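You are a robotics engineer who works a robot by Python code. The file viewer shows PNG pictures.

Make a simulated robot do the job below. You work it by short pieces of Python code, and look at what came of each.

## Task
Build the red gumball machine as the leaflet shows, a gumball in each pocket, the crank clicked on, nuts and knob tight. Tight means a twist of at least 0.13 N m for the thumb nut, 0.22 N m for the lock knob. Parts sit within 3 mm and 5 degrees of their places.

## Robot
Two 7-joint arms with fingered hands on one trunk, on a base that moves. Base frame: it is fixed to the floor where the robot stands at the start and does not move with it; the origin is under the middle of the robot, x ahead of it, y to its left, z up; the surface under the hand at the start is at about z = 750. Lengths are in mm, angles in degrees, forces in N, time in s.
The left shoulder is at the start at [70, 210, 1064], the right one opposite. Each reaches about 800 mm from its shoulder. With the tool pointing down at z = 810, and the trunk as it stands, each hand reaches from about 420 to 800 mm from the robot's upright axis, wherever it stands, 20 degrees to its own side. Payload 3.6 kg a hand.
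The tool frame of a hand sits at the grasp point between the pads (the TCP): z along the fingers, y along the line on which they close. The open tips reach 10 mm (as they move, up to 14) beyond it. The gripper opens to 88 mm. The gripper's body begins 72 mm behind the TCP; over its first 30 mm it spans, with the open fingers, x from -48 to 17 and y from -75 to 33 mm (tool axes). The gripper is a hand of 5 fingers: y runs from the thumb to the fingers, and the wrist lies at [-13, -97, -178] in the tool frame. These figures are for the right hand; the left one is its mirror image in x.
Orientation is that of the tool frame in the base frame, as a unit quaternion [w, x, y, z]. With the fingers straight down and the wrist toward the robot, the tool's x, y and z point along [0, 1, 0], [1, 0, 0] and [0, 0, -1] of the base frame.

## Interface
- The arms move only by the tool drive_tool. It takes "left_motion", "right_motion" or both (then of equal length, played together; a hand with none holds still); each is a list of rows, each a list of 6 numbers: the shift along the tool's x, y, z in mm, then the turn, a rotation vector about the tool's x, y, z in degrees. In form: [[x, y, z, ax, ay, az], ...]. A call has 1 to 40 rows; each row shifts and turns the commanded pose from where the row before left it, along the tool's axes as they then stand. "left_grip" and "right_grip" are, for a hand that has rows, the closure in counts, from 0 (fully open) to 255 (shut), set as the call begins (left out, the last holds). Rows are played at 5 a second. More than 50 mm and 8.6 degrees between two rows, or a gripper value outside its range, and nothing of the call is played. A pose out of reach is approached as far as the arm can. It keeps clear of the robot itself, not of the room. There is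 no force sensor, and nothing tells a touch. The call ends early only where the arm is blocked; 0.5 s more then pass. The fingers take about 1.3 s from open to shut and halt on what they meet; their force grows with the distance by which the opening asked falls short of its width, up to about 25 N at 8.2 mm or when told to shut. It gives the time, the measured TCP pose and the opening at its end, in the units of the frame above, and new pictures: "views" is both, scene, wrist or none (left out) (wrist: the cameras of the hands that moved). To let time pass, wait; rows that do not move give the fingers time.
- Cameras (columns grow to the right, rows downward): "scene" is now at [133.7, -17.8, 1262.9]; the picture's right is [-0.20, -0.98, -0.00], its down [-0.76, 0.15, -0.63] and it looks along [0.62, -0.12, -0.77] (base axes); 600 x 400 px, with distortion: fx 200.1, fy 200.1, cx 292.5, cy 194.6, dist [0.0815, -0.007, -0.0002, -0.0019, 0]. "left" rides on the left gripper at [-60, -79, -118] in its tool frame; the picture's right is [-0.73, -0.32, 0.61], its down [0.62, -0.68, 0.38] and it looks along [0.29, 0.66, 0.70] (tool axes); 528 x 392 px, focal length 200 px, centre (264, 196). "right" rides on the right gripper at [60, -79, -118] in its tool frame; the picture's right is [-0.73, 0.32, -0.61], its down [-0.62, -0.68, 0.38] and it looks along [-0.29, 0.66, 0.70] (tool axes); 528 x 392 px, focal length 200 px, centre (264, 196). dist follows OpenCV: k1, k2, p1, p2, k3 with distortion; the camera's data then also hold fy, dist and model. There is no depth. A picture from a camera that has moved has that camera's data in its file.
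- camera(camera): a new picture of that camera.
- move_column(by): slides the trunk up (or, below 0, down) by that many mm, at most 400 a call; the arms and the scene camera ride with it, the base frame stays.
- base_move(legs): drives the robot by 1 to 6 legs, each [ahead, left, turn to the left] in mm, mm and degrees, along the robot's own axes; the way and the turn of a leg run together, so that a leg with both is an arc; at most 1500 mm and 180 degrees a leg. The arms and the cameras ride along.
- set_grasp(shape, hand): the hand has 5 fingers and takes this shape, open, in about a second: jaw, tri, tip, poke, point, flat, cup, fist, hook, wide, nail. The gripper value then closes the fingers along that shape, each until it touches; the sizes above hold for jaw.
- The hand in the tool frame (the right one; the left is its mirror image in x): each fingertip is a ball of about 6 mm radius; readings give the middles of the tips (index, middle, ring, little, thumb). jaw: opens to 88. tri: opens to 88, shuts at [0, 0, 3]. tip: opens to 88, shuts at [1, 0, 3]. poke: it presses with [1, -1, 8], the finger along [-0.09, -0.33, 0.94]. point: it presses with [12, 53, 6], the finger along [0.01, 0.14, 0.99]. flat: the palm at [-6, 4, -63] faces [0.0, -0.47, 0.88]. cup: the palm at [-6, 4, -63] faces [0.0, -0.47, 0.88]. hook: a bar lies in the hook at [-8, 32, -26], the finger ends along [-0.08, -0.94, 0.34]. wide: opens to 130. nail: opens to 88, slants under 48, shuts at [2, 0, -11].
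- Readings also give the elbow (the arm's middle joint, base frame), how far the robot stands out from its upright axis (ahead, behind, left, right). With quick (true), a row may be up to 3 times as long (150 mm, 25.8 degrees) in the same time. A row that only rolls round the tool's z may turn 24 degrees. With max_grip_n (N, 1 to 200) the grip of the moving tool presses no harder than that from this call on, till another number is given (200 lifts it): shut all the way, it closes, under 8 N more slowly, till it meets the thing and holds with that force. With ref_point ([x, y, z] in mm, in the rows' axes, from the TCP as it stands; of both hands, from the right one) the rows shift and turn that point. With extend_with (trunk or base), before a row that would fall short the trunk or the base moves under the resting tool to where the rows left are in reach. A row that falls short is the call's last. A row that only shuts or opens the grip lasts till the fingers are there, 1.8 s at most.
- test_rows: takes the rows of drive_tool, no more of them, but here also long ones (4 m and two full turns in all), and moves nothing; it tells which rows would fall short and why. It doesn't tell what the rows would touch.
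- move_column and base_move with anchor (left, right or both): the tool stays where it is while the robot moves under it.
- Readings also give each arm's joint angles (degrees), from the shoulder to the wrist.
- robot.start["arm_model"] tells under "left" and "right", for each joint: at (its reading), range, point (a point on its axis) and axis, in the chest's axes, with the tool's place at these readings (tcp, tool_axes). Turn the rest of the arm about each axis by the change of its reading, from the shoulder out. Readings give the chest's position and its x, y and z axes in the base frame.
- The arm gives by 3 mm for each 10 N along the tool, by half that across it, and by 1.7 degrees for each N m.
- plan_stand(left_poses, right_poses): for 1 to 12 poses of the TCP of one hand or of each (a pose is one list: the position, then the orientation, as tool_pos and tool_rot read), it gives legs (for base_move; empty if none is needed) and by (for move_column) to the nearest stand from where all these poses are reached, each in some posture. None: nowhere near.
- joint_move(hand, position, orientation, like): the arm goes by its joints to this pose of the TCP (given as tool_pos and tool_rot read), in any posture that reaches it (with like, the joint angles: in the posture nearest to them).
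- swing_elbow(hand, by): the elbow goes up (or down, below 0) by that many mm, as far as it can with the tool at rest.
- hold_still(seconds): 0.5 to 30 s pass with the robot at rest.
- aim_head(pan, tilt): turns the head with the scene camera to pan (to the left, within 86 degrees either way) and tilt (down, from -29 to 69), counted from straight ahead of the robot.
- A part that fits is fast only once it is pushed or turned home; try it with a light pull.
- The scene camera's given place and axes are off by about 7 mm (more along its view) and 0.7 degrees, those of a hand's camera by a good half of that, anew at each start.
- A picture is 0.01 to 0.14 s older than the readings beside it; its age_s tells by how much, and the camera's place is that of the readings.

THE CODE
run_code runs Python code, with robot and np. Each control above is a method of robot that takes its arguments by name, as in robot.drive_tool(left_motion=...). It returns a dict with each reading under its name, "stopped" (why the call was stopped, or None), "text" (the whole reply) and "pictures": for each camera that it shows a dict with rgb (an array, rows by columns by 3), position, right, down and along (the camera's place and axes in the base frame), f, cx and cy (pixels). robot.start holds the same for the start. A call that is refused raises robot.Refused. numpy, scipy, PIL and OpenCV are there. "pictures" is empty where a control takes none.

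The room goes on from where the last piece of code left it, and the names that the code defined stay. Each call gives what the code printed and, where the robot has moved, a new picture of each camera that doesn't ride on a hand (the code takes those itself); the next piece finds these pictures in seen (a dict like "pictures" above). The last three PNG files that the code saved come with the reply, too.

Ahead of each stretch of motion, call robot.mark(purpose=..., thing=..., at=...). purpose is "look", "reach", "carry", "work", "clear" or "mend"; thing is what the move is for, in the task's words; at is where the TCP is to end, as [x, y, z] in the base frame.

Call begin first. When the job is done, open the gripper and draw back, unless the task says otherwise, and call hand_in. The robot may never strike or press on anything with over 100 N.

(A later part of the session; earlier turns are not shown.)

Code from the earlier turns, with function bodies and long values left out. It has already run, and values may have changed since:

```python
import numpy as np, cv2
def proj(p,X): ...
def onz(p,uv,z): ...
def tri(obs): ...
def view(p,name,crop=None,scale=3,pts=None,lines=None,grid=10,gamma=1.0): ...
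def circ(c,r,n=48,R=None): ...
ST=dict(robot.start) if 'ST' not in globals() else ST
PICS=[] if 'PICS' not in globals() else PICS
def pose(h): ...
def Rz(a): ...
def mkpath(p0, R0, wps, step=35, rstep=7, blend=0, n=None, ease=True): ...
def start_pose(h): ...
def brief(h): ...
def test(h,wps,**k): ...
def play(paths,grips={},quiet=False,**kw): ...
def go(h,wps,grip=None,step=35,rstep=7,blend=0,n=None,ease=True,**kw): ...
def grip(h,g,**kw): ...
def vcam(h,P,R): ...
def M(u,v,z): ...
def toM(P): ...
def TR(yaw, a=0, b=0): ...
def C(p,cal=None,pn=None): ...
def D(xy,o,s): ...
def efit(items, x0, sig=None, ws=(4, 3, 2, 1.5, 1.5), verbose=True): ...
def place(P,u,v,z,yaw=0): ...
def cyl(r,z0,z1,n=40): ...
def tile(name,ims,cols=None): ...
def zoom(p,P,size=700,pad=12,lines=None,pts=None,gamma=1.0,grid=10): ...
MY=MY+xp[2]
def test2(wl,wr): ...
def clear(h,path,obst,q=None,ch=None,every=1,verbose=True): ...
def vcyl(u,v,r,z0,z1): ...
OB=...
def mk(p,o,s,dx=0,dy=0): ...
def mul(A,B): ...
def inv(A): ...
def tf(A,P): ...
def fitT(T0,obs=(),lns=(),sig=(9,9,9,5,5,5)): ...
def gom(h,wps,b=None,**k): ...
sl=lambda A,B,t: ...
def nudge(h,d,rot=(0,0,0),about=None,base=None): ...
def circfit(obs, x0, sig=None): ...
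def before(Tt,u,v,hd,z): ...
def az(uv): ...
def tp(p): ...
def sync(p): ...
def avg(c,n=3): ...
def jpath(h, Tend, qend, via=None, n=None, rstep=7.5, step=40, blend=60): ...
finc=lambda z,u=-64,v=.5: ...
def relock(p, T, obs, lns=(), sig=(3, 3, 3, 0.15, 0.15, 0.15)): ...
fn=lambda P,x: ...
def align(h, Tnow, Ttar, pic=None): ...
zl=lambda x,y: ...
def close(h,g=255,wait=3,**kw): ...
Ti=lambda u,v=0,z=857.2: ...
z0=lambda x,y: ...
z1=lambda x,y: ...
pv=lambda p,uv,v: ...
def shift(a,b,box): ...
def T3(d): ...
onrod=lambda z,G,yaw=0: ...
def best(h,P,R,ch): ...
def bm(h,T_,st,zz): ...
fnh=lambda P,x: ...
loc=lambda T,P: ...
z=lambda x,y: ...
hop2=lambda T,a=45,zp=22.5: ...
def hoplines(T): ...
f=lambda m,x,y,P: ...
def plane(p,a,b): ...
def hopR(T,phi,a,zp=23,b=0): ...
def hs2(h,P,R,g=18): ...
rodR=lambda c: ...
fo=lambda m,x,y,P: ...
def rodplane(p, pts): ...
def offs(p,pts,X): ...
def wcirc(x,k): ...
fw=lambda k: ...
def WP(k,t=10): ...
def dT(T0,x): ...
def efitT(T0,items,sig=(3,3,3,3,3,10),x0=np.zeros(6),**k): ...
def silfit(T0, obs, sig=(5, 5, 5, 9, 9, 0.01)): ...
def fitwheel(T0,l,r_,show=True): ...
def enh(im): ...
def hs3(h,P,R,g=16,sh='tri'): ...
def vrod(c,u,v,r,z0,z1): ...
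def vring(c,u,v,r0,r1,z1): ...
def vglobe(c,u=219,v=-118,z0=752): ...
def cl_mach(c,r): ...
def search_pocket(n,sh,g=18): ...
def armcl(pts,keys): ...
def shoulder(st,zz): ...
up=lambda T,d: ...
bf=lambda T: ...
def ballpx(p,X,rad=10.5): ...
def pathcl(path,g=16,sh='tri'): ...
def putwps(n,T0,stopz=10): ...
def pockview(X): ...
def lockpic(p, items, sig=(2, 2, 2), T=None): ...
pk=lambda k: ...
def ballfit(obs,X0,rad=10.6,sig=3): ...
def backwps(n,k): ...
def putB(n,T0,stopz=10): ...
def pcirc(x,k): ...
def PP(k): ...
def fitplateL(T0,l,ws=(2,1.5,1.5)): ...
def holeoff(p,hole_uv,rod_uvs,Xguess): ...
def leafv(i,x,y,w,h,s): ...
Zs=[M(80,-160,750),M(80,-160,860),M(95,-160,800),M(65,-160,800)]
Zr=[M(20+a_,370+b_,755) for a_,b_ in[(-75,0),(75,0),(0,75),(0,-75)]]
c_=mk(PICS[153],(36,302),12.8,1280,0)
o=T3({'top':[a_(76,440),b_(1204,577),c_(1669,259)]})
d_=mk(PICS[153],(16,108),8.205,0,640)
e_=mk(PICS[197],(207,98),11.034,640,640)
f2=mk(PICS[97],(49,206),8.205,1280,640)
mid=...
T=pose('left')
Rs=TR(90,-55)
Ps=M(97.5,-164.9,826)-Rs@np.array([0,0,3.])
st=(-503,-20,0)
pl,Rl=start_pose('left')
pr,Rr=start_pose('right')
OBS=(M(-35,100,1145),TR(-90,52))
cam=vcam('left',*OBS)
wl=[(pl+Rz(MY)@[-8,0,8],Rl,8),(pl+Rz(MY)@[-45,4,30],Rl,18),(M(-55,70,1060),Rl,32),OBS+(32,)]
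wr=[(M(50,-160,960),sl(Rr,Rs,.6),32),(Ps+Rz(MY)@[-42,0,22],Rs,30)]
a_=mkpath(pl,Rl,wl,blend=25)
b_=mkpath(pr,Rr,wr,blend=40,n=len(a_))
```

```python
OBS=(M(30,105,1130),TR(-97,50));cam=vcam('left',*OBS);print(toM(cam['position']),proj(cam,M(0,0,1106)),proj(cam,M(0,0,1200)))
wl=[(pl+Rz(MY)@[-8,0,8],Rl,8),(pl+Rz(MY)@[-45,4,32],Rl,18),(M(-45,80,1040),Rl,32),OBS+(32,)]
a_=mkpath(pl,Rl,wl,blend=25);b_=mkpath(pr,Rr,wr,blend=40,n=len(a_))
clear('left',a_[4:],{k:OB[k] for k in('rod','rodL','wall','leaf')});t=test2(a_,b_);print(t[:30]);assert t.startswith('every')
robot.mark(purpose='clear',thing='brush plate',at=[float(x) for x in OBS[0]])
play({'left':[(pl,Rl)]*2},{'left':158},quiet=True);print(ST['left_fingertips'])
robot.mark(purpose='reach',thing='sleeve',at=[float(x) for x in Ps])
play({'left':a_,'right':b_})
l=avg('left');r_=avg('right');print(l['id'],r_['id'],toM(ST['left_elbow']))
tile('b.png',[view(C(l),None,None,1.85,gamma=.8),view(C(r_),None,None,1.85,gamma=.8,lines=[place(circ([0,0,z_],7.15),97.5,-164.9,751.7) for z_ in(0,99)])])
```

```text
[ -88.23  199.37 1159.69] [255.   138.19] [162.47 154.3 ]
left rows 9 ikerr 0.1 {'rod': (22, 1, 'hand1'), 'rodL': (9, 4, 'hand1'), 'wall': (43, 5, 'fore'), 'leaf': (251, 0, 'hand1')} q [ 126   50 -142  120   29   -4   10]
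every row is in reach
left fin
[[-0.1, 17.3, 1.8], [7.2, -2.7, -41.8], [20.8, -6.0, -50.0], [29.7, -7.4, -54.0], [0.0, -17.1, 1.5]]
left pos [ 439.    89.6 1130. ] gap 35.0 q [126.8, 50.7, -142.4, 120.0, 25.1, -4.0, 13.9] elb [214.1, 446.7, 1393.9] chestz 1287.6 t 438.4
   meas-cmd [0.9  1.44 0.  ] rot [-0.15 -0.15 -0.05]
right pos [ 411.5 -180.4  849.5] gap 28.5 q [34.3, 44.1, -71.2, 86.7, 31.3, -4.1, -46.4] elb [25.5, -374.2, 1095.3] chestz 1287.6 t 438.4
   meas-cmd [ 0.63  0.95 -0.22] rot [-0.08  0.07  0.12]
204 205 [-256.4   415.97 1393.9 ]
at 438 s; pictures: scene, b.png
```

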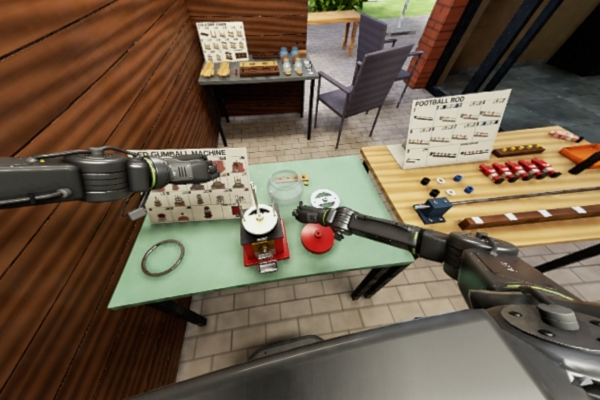

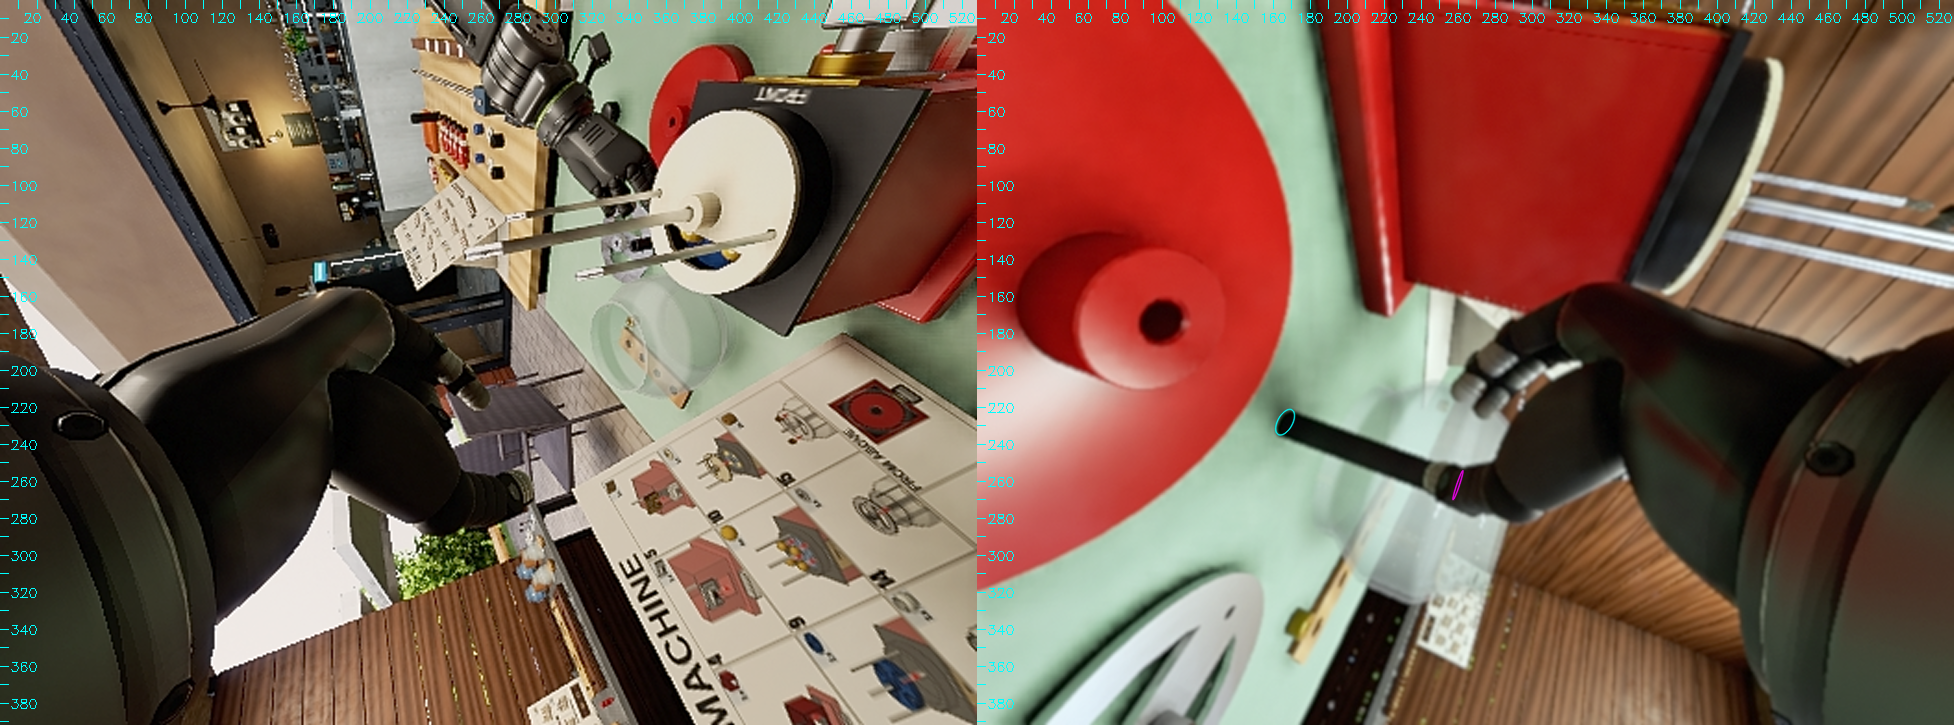

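```python
xs=efit([(r_,lambda x:place(cyl(7.15,0,99),x[0],x[1],751.7),'hull','dark',1,lambda uv:uv[:,0]<236)],[97.5,-164.9],sig=[2,2])
Ps=M(xs[0],xs[1],826)-Rs@np.array([0,-1.5,3.])
gom('right',[(Ps+Rz(MY)@[-16,0,4],Rs,14),(Ps,Rs,8)],grip=168,blend=8)
r_=avg('right');print(r_['id'],ST['right_fingertips']);print(toM(tf(tp(r_),np.array(ST['right_fingertips'])))[[0,1,4]])
xs2=efit([(r_,lambda x:place(cyl(7.15,0,99),x[0],x[1],751.7),'hull','dark',1,lambda uv:uv[:,0]<240)],xs,sig=[2,2])
tile('a.png',[view(C(r_),None,(140,160,320,300),6,gamma=.7,lines=[place(circ([0,0,z_],7.15),*xs2,751.7) for z_ in(0,99)])])
```

```text
fit [  98.7  -165.01] sd [0.5  0.23] n,med [(111, 0.05)]
right pos [ 454.3 -188.5  824.8] gap 29.5 q [45.4, 37.4, -85.0, 70.5, 34.7, 5.3, -41.8] elb [78.4, -355.2, 1105.5] chestz 1287.6 t 440.1
   meas-cmd [ 0.3   1.11 -2.4 ] rot [-0.14  0.15  0.2 ]
206 [[7.3, 21.2, 3.5], [-6.6, 21.5, 2.9], [-21.3, -6.4, -47.1], [-30.7, -7.0, -52.3], [-0.9, -21.6, 2.1]]
[[  94.68 -141.32  817.95]
 [ 102.17 -140.96  829.67]
 [  98.35 -184.09  825.63]]
fit [  97.4  -165.61] sd [0.36 0.22] n,med [(107, 0.04)]
at 440 s; pictures: scene, a.png
```

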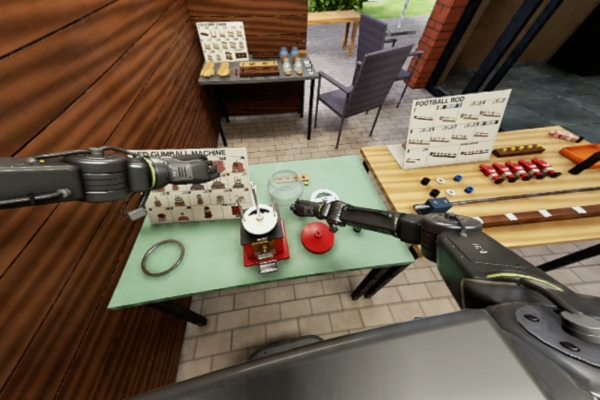

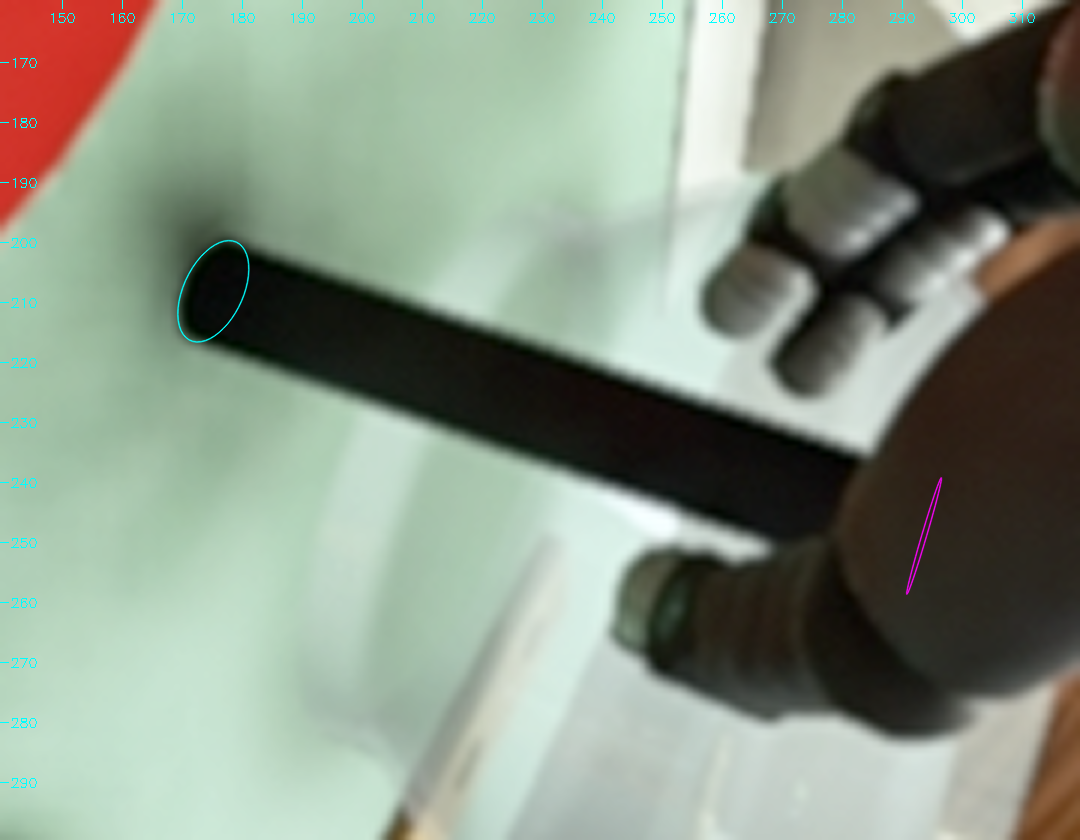

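```python
import inspect
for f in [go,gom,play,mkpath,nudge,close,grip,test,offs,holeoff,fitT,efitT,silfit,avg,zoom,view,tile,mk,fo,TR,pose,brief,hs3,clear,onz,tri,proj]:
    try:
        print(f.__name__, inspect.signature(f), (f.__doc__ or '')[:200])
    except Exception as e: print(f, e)
print(brief(ST) if True else '')
```

```text
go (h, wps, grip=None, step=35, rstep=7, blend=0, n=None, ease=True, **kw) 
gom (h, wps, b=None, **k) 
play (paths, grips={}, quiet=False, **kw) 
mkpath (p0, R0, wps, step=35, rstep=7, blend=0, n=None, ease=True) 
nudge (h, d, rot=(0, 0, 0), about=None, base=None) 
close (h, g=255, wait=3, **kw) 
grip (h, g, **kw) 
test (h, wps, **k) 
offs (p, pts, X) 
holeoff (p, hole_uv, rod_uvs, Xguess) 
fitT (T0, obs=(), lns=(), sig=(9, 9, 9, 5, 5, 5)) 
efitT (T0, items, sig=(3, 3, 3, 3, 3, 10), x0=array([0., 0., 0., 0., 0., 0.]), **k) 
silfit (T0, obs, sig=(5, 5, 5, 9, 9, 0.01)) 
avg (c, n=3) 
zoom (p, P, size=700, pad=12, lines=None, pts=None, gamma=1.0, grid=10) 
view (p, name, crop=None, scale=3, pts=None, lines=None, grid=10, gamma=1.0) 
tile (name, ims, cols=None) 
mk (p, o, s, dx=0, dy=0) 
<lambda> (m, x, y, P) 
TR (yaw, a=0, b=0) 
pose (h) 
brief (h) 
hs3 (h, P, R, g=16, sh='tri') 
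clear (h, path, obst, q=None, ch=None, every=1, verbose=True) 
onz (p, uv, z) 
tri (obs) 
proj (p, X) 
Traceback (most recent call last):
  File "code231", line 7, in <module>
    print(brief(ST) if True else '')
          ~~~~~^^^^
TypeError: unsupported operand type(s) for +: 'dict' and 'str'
at 440 s; pictures: none, as the robot has not moved
```

```python
brief('right');brief('left')
ps=avg('scene');pr=avg('right');pl=avg('left')
print(ps['id'],pr['id'],pl['id'])
view(ps,'a.png',scale=2);view(pr,'b.png',scale=2);view(pl,'c.png',scale=2)
print(ST['right_fingertips'])
```

```text
207 208 209
[[7.3, 21.2, 3.5], [-6.6, 21.5, 2.9], [-21.3, -6.4, -47.1], [-30.7, -7.0, -52.3], [-0.9, -21.6, 2.1]]
at 440 s; pictures: a.png, b.png, c.png
```

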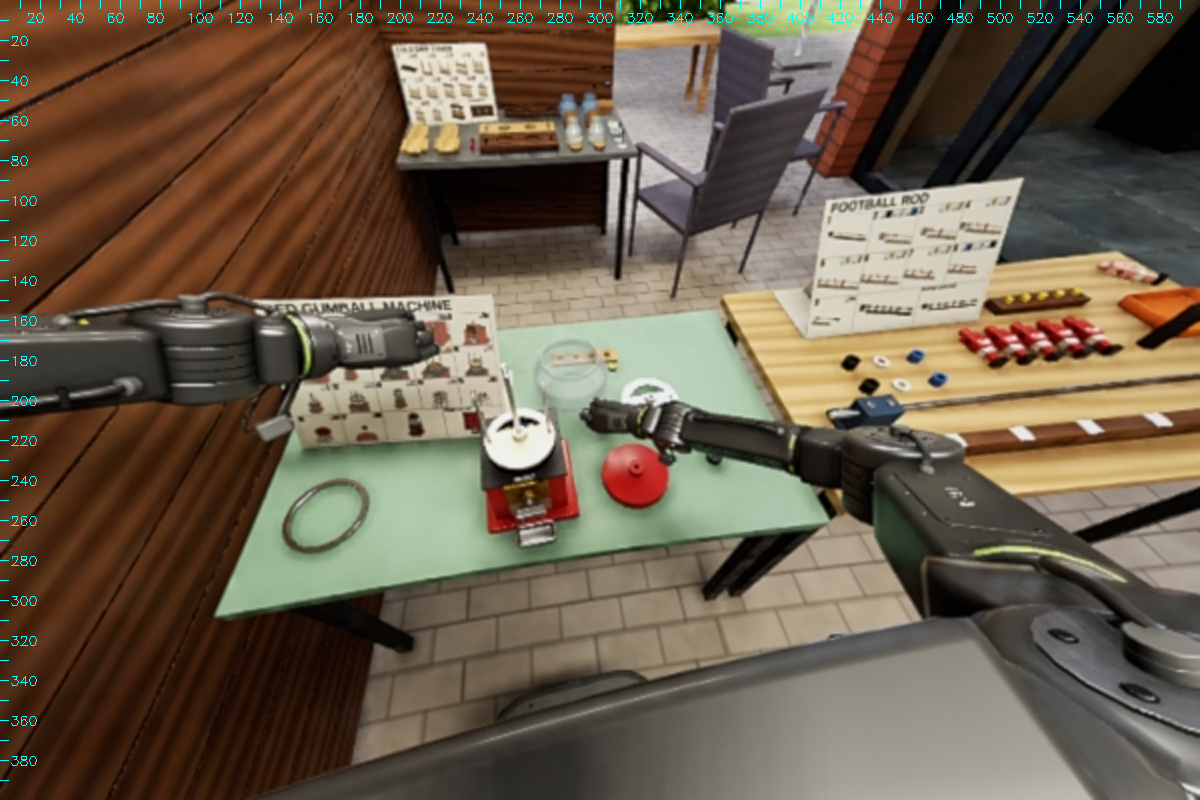

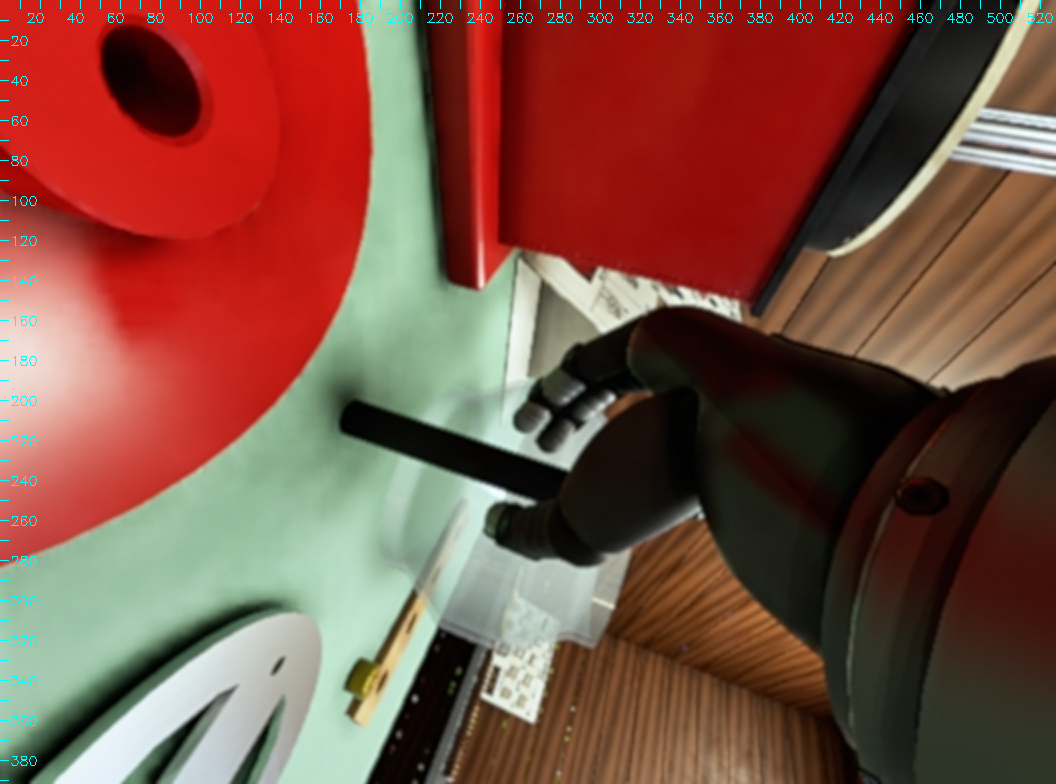

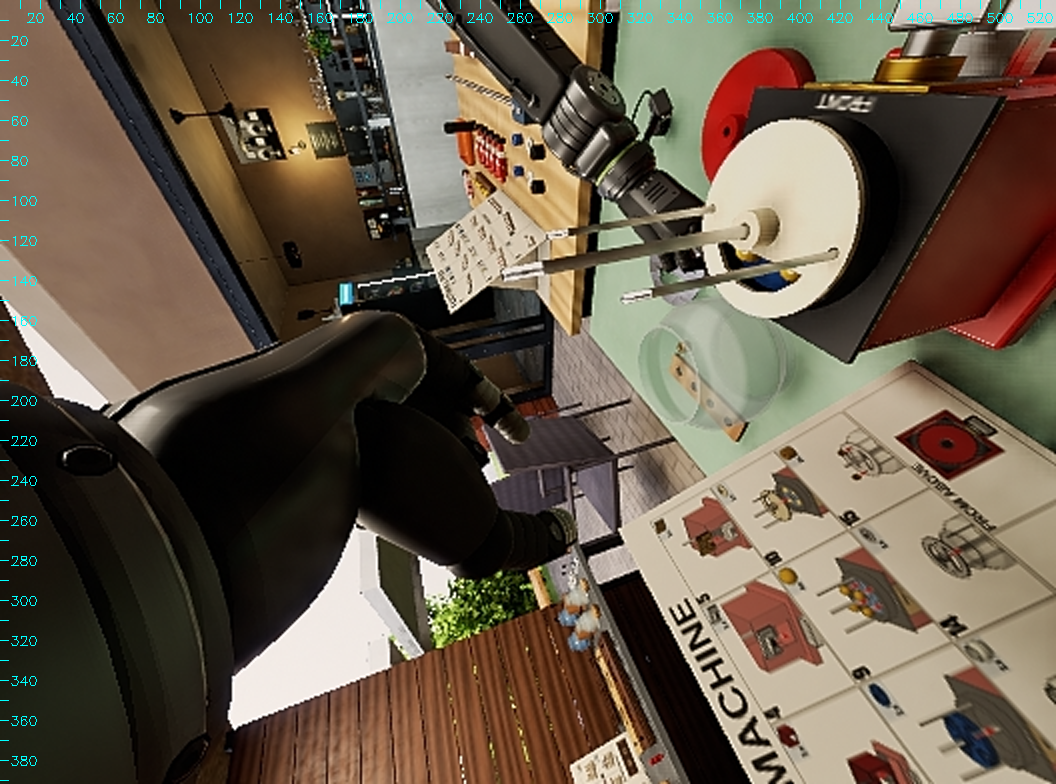

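```python
P,R=nudge('right',(-0.6,-2.0,0))
robot.mark(purpose='reach',thing='sleeve',at=[float(x) for x in P])
r_=go('right',[(P,R)],n=1)
r_=close('right',max_grip_n=8)
brief('right')
pr=avg('right');pl=avg('left')
view(pr,'b.png',crop=(150,130,350,330),scale=5)
T=pose('right');print([toM(T[0]+T[1]@np.array(t)).round(1) for t in ST['right_fingertips']])
```

```text
right pos [ 452.6 -190.8  826.8] gap 29.5 q [45.6, 37.6, -85.3, 70.5, 34.7, 5.5, -41.6] elb [75.4, -355.6, 1110.2] chestz 1287.6 t 440.6
   meas-cmd [-0.44  0.66 -0.4 ] rot [-0.14  0.15  0.2 ]
right pos [ 452.6 -190.8  827. ] gap 8.3 q [45.6, 37.6, -85.3, 70.5, 34.7, 5.5, -41.6] elb [75.4, -355.6, 1110.2] chestz 1287.6 t 442.9
   meas-cmd [-0.44  0.66 -0.2 ] rot [-0.14  0.15  0.2 ]
[[7.1, 8.5, 4.7], [-6.9, 8.7, 3.6], [-21.4, -5.8, -53.2], [-30.3, -7.2, -58.4], [-0.1, -13.8, 1.7]]
[array([  95.8, -156.9,  818. ]), array([ 103. , -156.7,  830.1]), array([  64.8, -171.1,  874.6]), array([  65.7, -172.5,  884.9]), array([  97.5, -179.2,  825.6])]
at 443 s; pictures: scene, b.png
```

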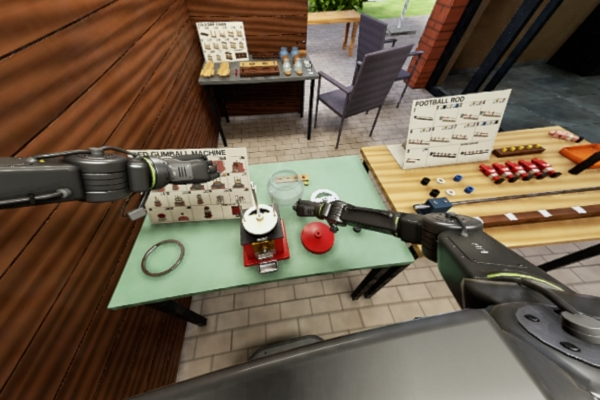

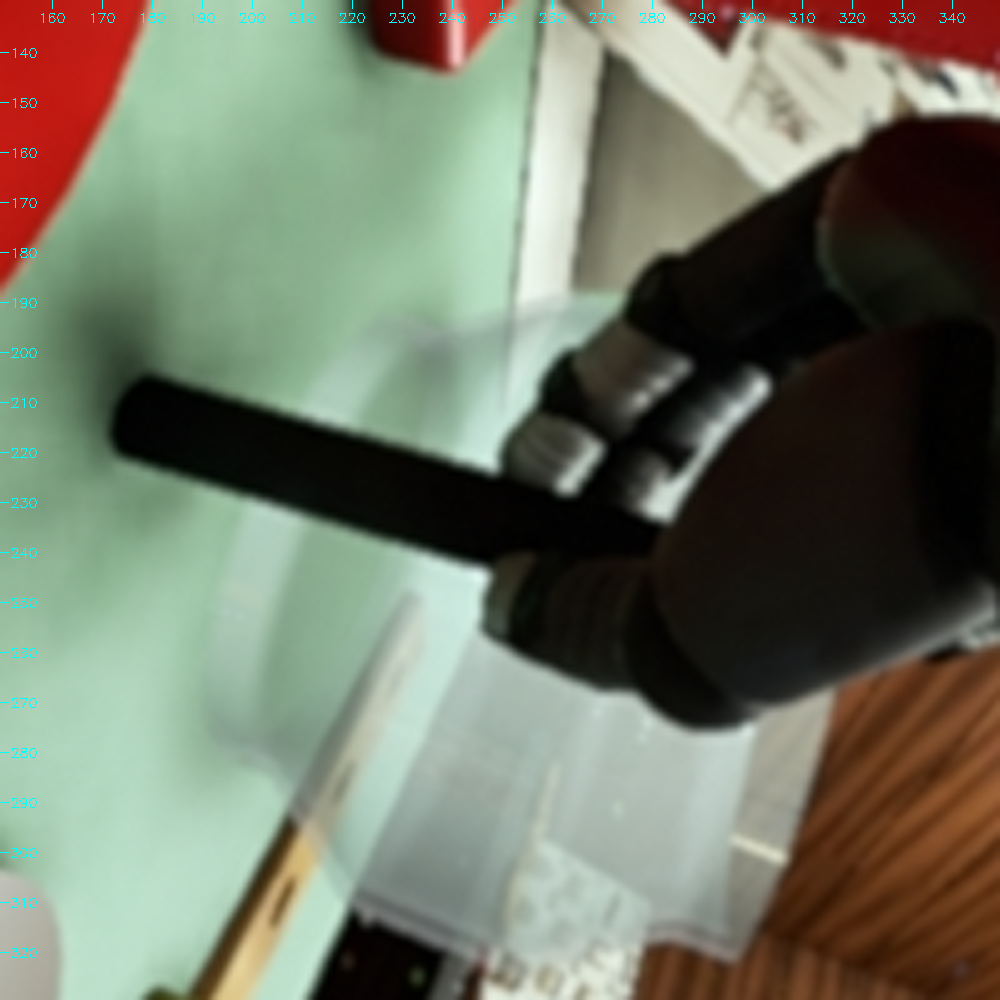

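```python
Tg=pose('right');print(toM(Tg[0]))
Tsl0=(M(98.3,-167.3,751.7),np.eye(3))   # sleeve bottom centre at grasp
Gsl=mul(inv(Tg),Tsl0)
p0,R0=start_pose('right')
d=M(-0.5,0,1115)-Tsl0[0]
pe=p0+d
w=[(p0+[0,0,60],R0),(M(70,-150,1050),R0),(M(25,-70,1192),R0),(pe,R0)]
print(test('right',w))
pa=mkpath(p0,R0,w,blend=40)
print(len(pa))
print(clear('right',pa,{k:OB[k] for k in ['rod','rodL','rodR','leaf','globe','hop','cup','body','lid','stub','tab2','block']}))
for P,R in pa: print(toM(P).round(0), end=' ')
```

```text
[  96.09 -165.38  826.51]
every row is in reach
right fingertips at the last pose, as now bent (base frame): [[386.0, 1.0, 1181.0], [394.0, 0.0, 1194.0], [354.0, -7.0, 1237.0], [355.0, -9.0, 1248.0], [385.0, -21.0, 1189.0]]
15
right rows 15 ikerr 0.2 {'rod': (65, 10, 'hand0'), 'rodL': (116, 14, 'hand0'), 'rodR': (62, 8, 'hand0'), 'leaf': (161, 0, 'hand1'), 'globe': (25, 0, 'hand1'), 'hop': (57, 2, 'hand0'), 'cup': (79, 2, 'hand6'), 'body': (62, 2, 'hand0'), 'lid': (44, 0, 'hand12'), 'stub': (255, 0, 'fore'), 'tab2': (256, 0, 'fore'), 'block': (285, 0, 'fore')} q [ 75  34 -71 127  38 -63 -14]
[ 74.85  33.73 -71.14 126.63  38.03 -63.12 -13.87]
[  96. -167.  839.] [  96. -167.  869.] [  93. -165.  903.] [  88. -162.  939.] [  82. -158.  974.] [  77. -154. 1008.] [  71. -148. 1041.] [  63. -137. 1072.] [  54. -121. 1102.] [  44. -104. 1131.] [  35.  -88. 1160.] [  25.  -67. 1183.] [  13.  -40. 1191.] [   2.  -11. 1191.] [  -2.    0. 1191.]
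at 443 s; pictures: scene
```

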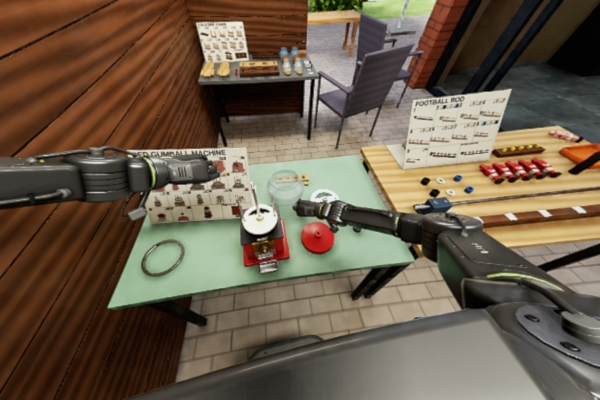

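```python
robot.mark(purpose='carry',thing='sleeve',at=[float(x) for x in pe])
r_=play({'right':pa+[pa[-1]]})
pr=avg('right');pl=avg('left');ps=avg('scene')
Tn=mul(pose('right'),Gsl);print(toM(Tn[0]))
a=zoom(pr,np.array([M(0,0,1070),M(0,0,1215),M(20,20,1120),M(-20,-20,1120)]),size=900)
b=zoom(pl,np.array([M(0,0,1070),M(0,0,1215),M(20,20,1120),M(-20,-20,1120)]),size=900)
print(type(a))
view(pr,'b.png',scale=2);view(pl,'c.png',scale=2)
```

```text
right pos [ 385.4   -7.7 1189.5] gap 8.3 q [73.1, 32.8, -69.2, 127.0, 37.9, -64.9, -15.3] elb [154.2, -346.9, 1219.9] chestz 1287.7 t 446.4
   meas-cmd [-1.46  1.08 -1.  ] rot [-0.24  0.16  0.15]
[  -1.48    0.78 1115.1 ]
zoom 212 right origin (118, 128) scale 4.839
zoom 213 left origin (130, 60) scale 5.556
<class 'numpy.ndarray'>
at 446 s; pictures: scene, b.png, c.png
```

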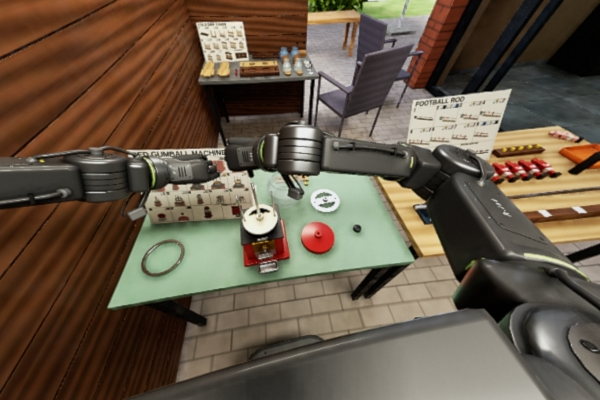

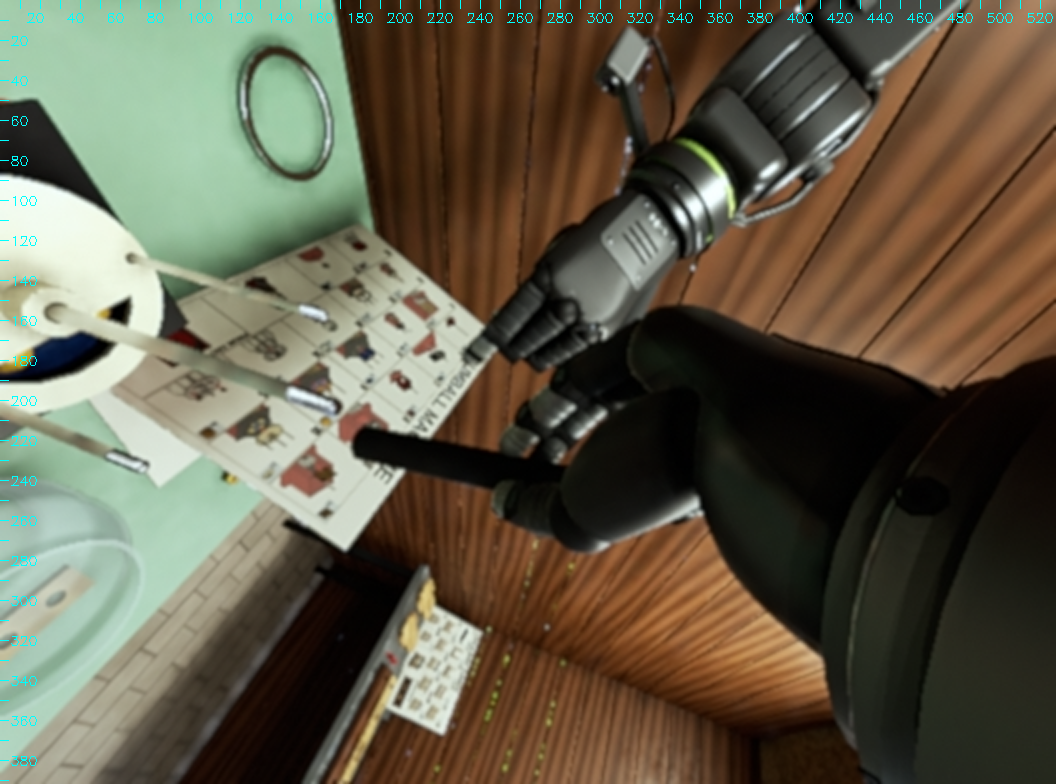

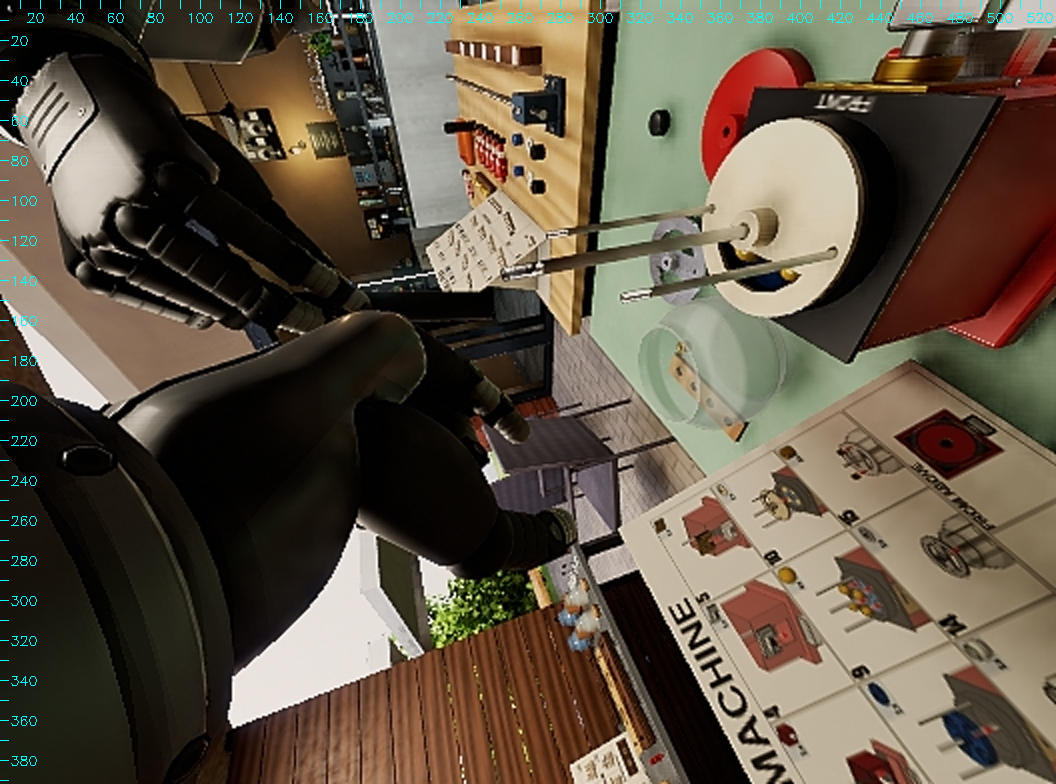

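```python
view(pr,'b.png',crop=(130,170,300,280),scale=8,gamma=0.6);view(pl,'c.png',crop=(130,100,300,200),scale=8,gamma=0.5)
view(ps,'a.png',crop=(210,130,290,210),scale=10,gamma=0.7)
print(ST['right_fingertips'])
```

```text
[[7.6, 7.1, 3.8], [-6.9, 8.7, 3.6], [-21.2, -5.1, -53.2], [-30.8, -6.4, -58.2], [-1.2, -13.2, 2.4]]
at 446 s; pictures: b.png, c.png, a.png
```

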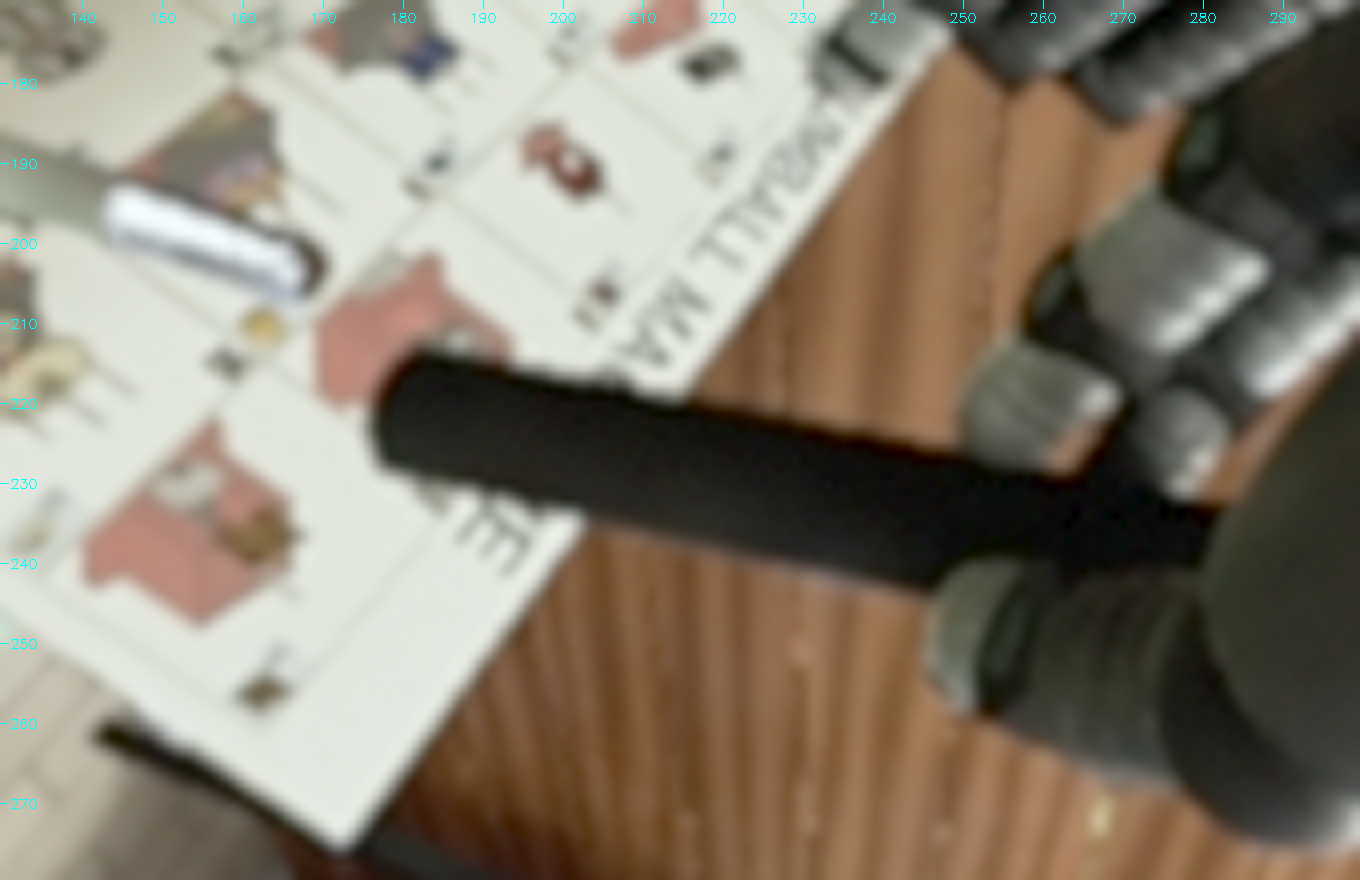

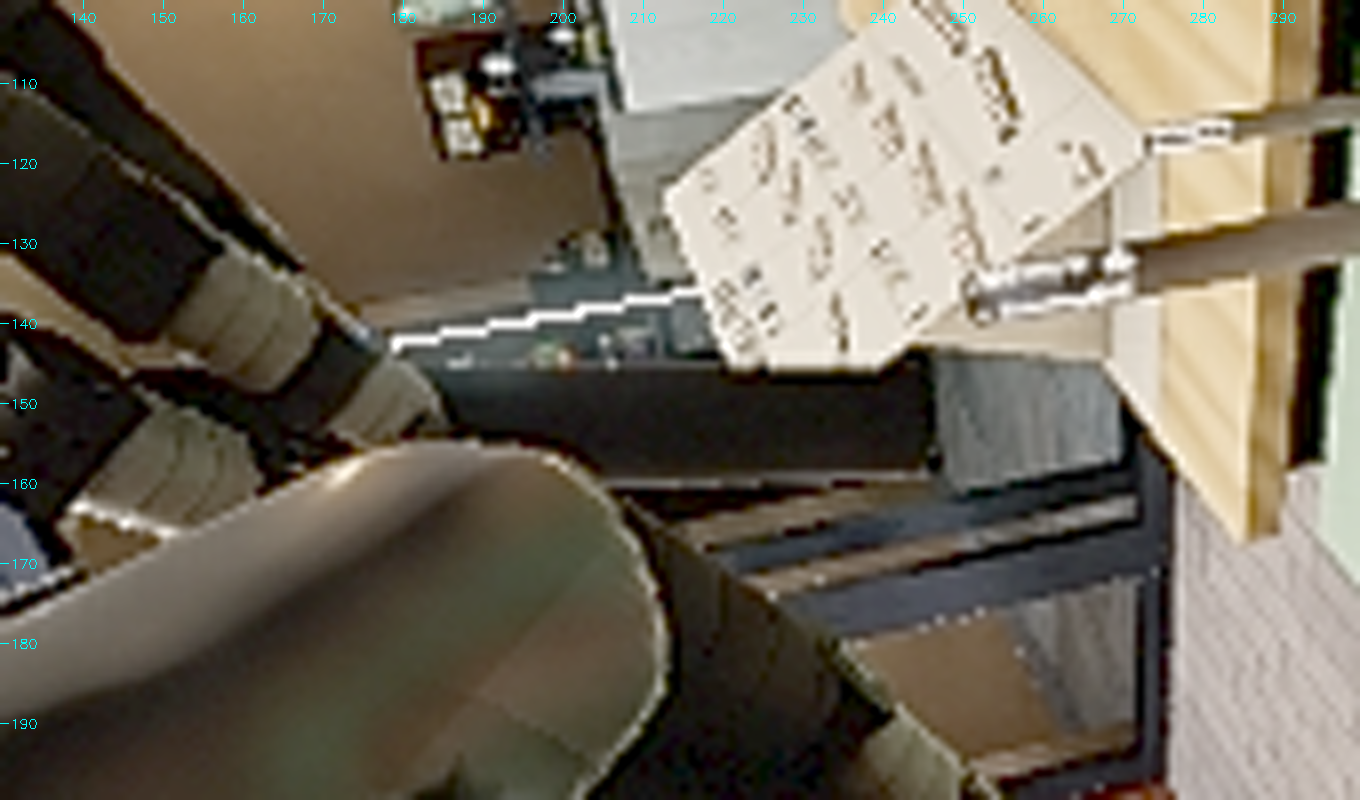

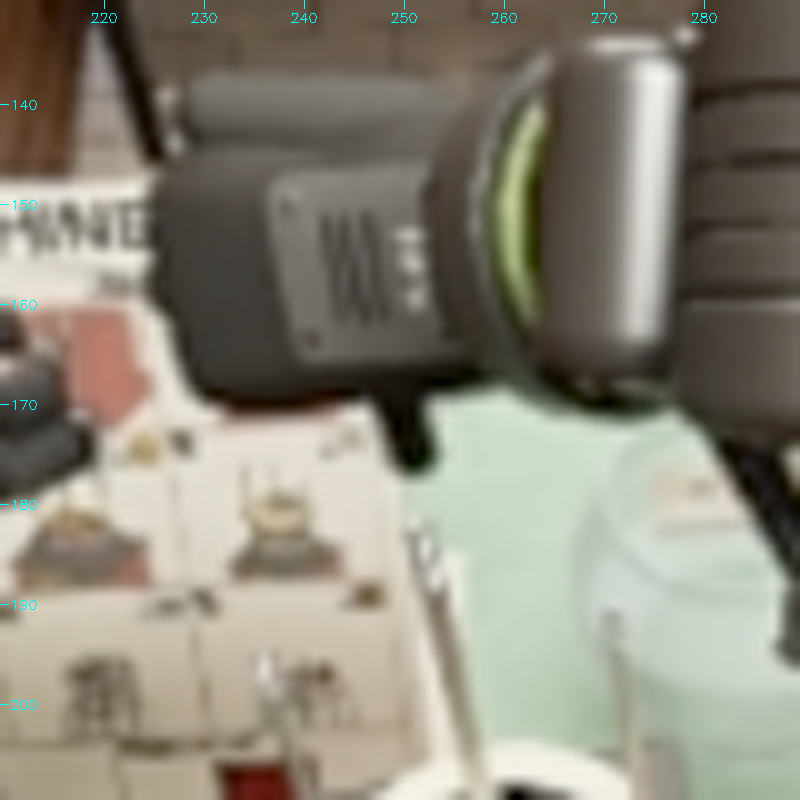

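```python
th=np.linspace(0,2*np.pi,48,endpoint=False)
SLV=np.r_[np.c_[7.15*np.cos(th),7.15*np.sin(th),0*th],np.c_[7.15*np.cos(th),7.15*np.sin(th),0*th+99]]
mr=lambda x,y:D((x,y),(130,170),8);ml=lambda x,y:D((x,y),(130,100),8)
ur=[mr(*q) for q in [(430,350),(560,377),(720,408),(900,449),(1220,505),(390,466),(600,518),(750,555),(900,591),(372,425),(381,390)]]
ul=[ml(*q) for q in [(450,372),(650,370),(850,372),(650,490),(800,484),(900,480),(935,400),(938,450)]]
Ts=silfit(Tn,[(pr,SLV,ur),(pl,SLV,ul)],sig=(20,20,10,20,20,.01))
print('axis',Rz(-MY)@Ts[1][:,2], 'grip pt',toM(tf(Ts,np.array([[0,0,75.]]))[0]))
rodr=[mr(*q) for q in [(10,172),(110,207),(290,265)]]
rodl=[ml(*q) for q in [(1350,232),(1140,265),(985,298)]]
view(pr,'b.png',crop=(10,130,300,280),scale=5,gamma=0.6,lines=[tf(Ts,SLV[:48]),tf(Ts,SLV[48:]),np.array([M(-.5,0,945),M(-.5,0,1105.7)])])
view(pl,'c.png',crop=(130,90,400,200),scale=5,gamma=0.5,lines=[tf(Ts,SLV[:48]),tf(Ts,SLV[48:]),np.array([M(-.5,0,945),M(-.5,0,1105.7)])])
```

```text
pose [  15.96    0.62 1115.47] [ -0.72 -12.7   10.55] res [-0.8 -0.8 -0.6 -1.   0.2 -0.5 -0.4 -0.4 -0.4 -1.3 -1.4 -0.1  0.8  1.2  0.5 -0.3 -0.8  1.4  1.4]
axis [-0.22 -0.01  0.98] grip pt [  -0.52    0.02 1188.63]
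at 446 s; pictures: b.png, c.png
```

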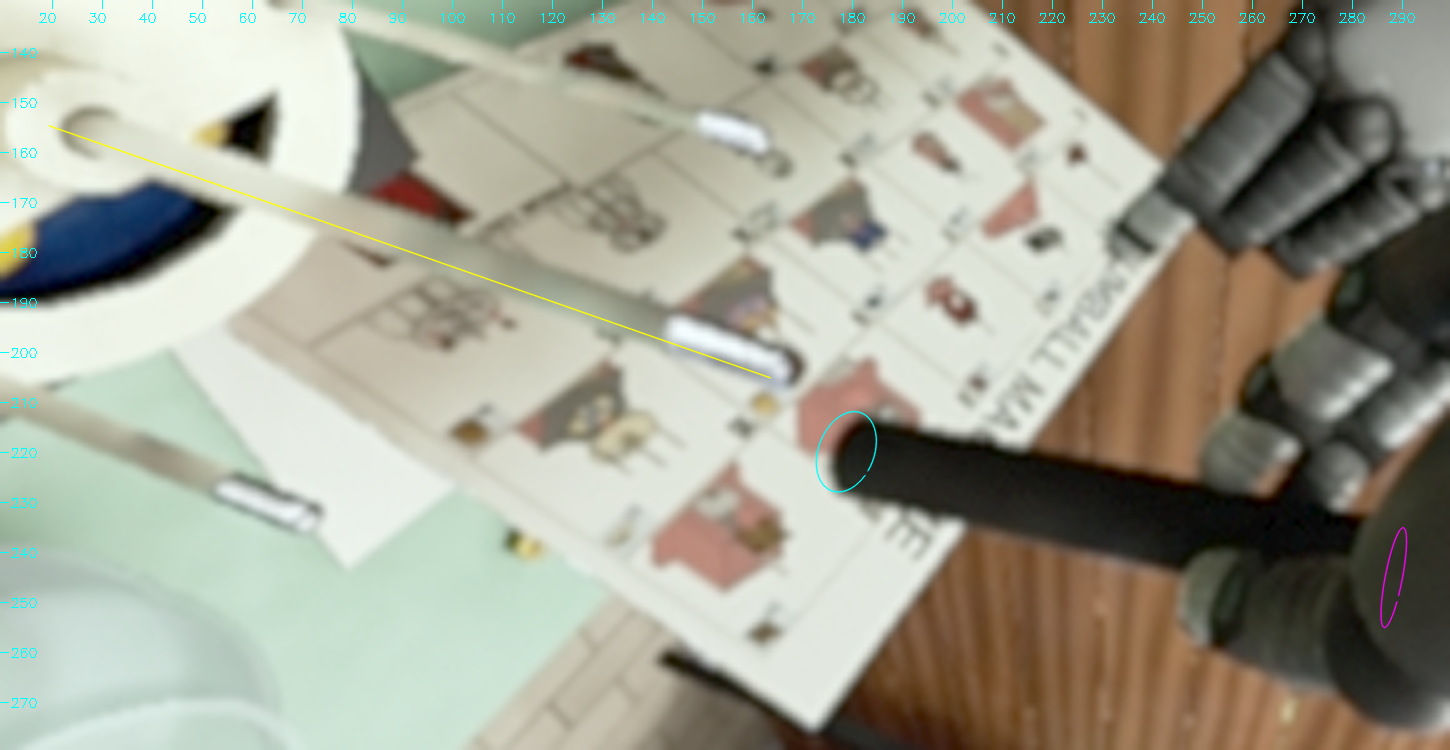

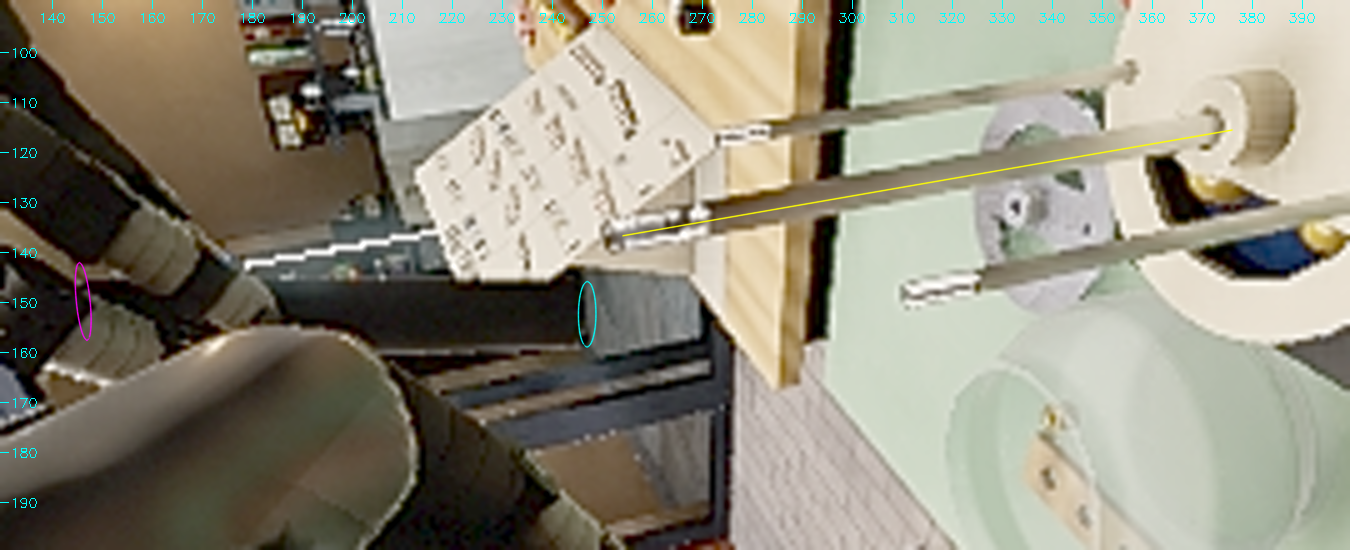

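```python
gp=tf(Ts,np.array([[0,0,75.]]))[0]
P,R=nudge('right',(0,0,0.5),rot=(0.7,12.7,0),about=gp)
print(toM(P));print(test('right',[(P,R),(P-[0,0,168],R)]))
Gsl=mul(inv(pose('right')),Ts)
robot.mark(purpose='carry',thing='sleeve',at=[float(x) for x in P])
r_=go('right',[(P,R)],rstep=4)
r_=play({'right':[start_pose('right')]*2})
pr=avg('right');pl=avg('left')
Tn=mul(pose('right'),Gsl);print(toM(Tn[0]),Rz(-MY)@Tn[1][:,2])
view(pr,'b.png',crop=(110,160,280,260),scale=8,gamma=0.6,lines=[tf(Tn,SLV[:48])]);view(pl,'c.png',crop=(160,100,300,180),scale=10,gamma=0.5,lines=[tf(Tn,SLV[:48])])
print(ST['right_fingertips'])
```

```text
[  -2.08    0.24 1191.72]
every row is in reach
right fingertips at the last pose, as now bent (base frame): [[385.0, 0.0, 1015.0], [395.0, 0.0, 1026.0], [365.0, -9.0, 1077.0], [369.0, -11.0, 1087.0], [385.0, -20.0, 1021.0]]
right pos [ 386.4   -7.5 1191.9] gap 7.4 q [77.6, 31.8, -67.5, 120.6, 55.0, -65.5, -16.0] elb [162.4, -344.3, 1238.1] chestz 1285.5 t 448.5
   meas-cmd [-0.82  1.37  0.18] rot [-0.06 -0.07  0.14]
right pos [ 388.3   -7.9 1191.3] gap 7.3 q [77.6, 31.8, -67.5, 120.6, 55.0, -65.5, -16.0] elb [162.4, -344.3, 1238.1] chestz 1285.5 t 449.0
   meas-cmd [ 1.08  0.97 -0.42] rot [-0.06 -0.07  0.14]
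[   0.68    1.89 1113.3 ] [-0.   -0.02  1.  ]
[[7.6, 7.1, 3.8], [-6.9, 8.7, 3.6], [-21.6, -3.7, -54.5], [-30.6, -4.7, -59.8], [-1.2, -13.2, 2.4]]
at 449 s; pictures: scene, b.png, c.png
```

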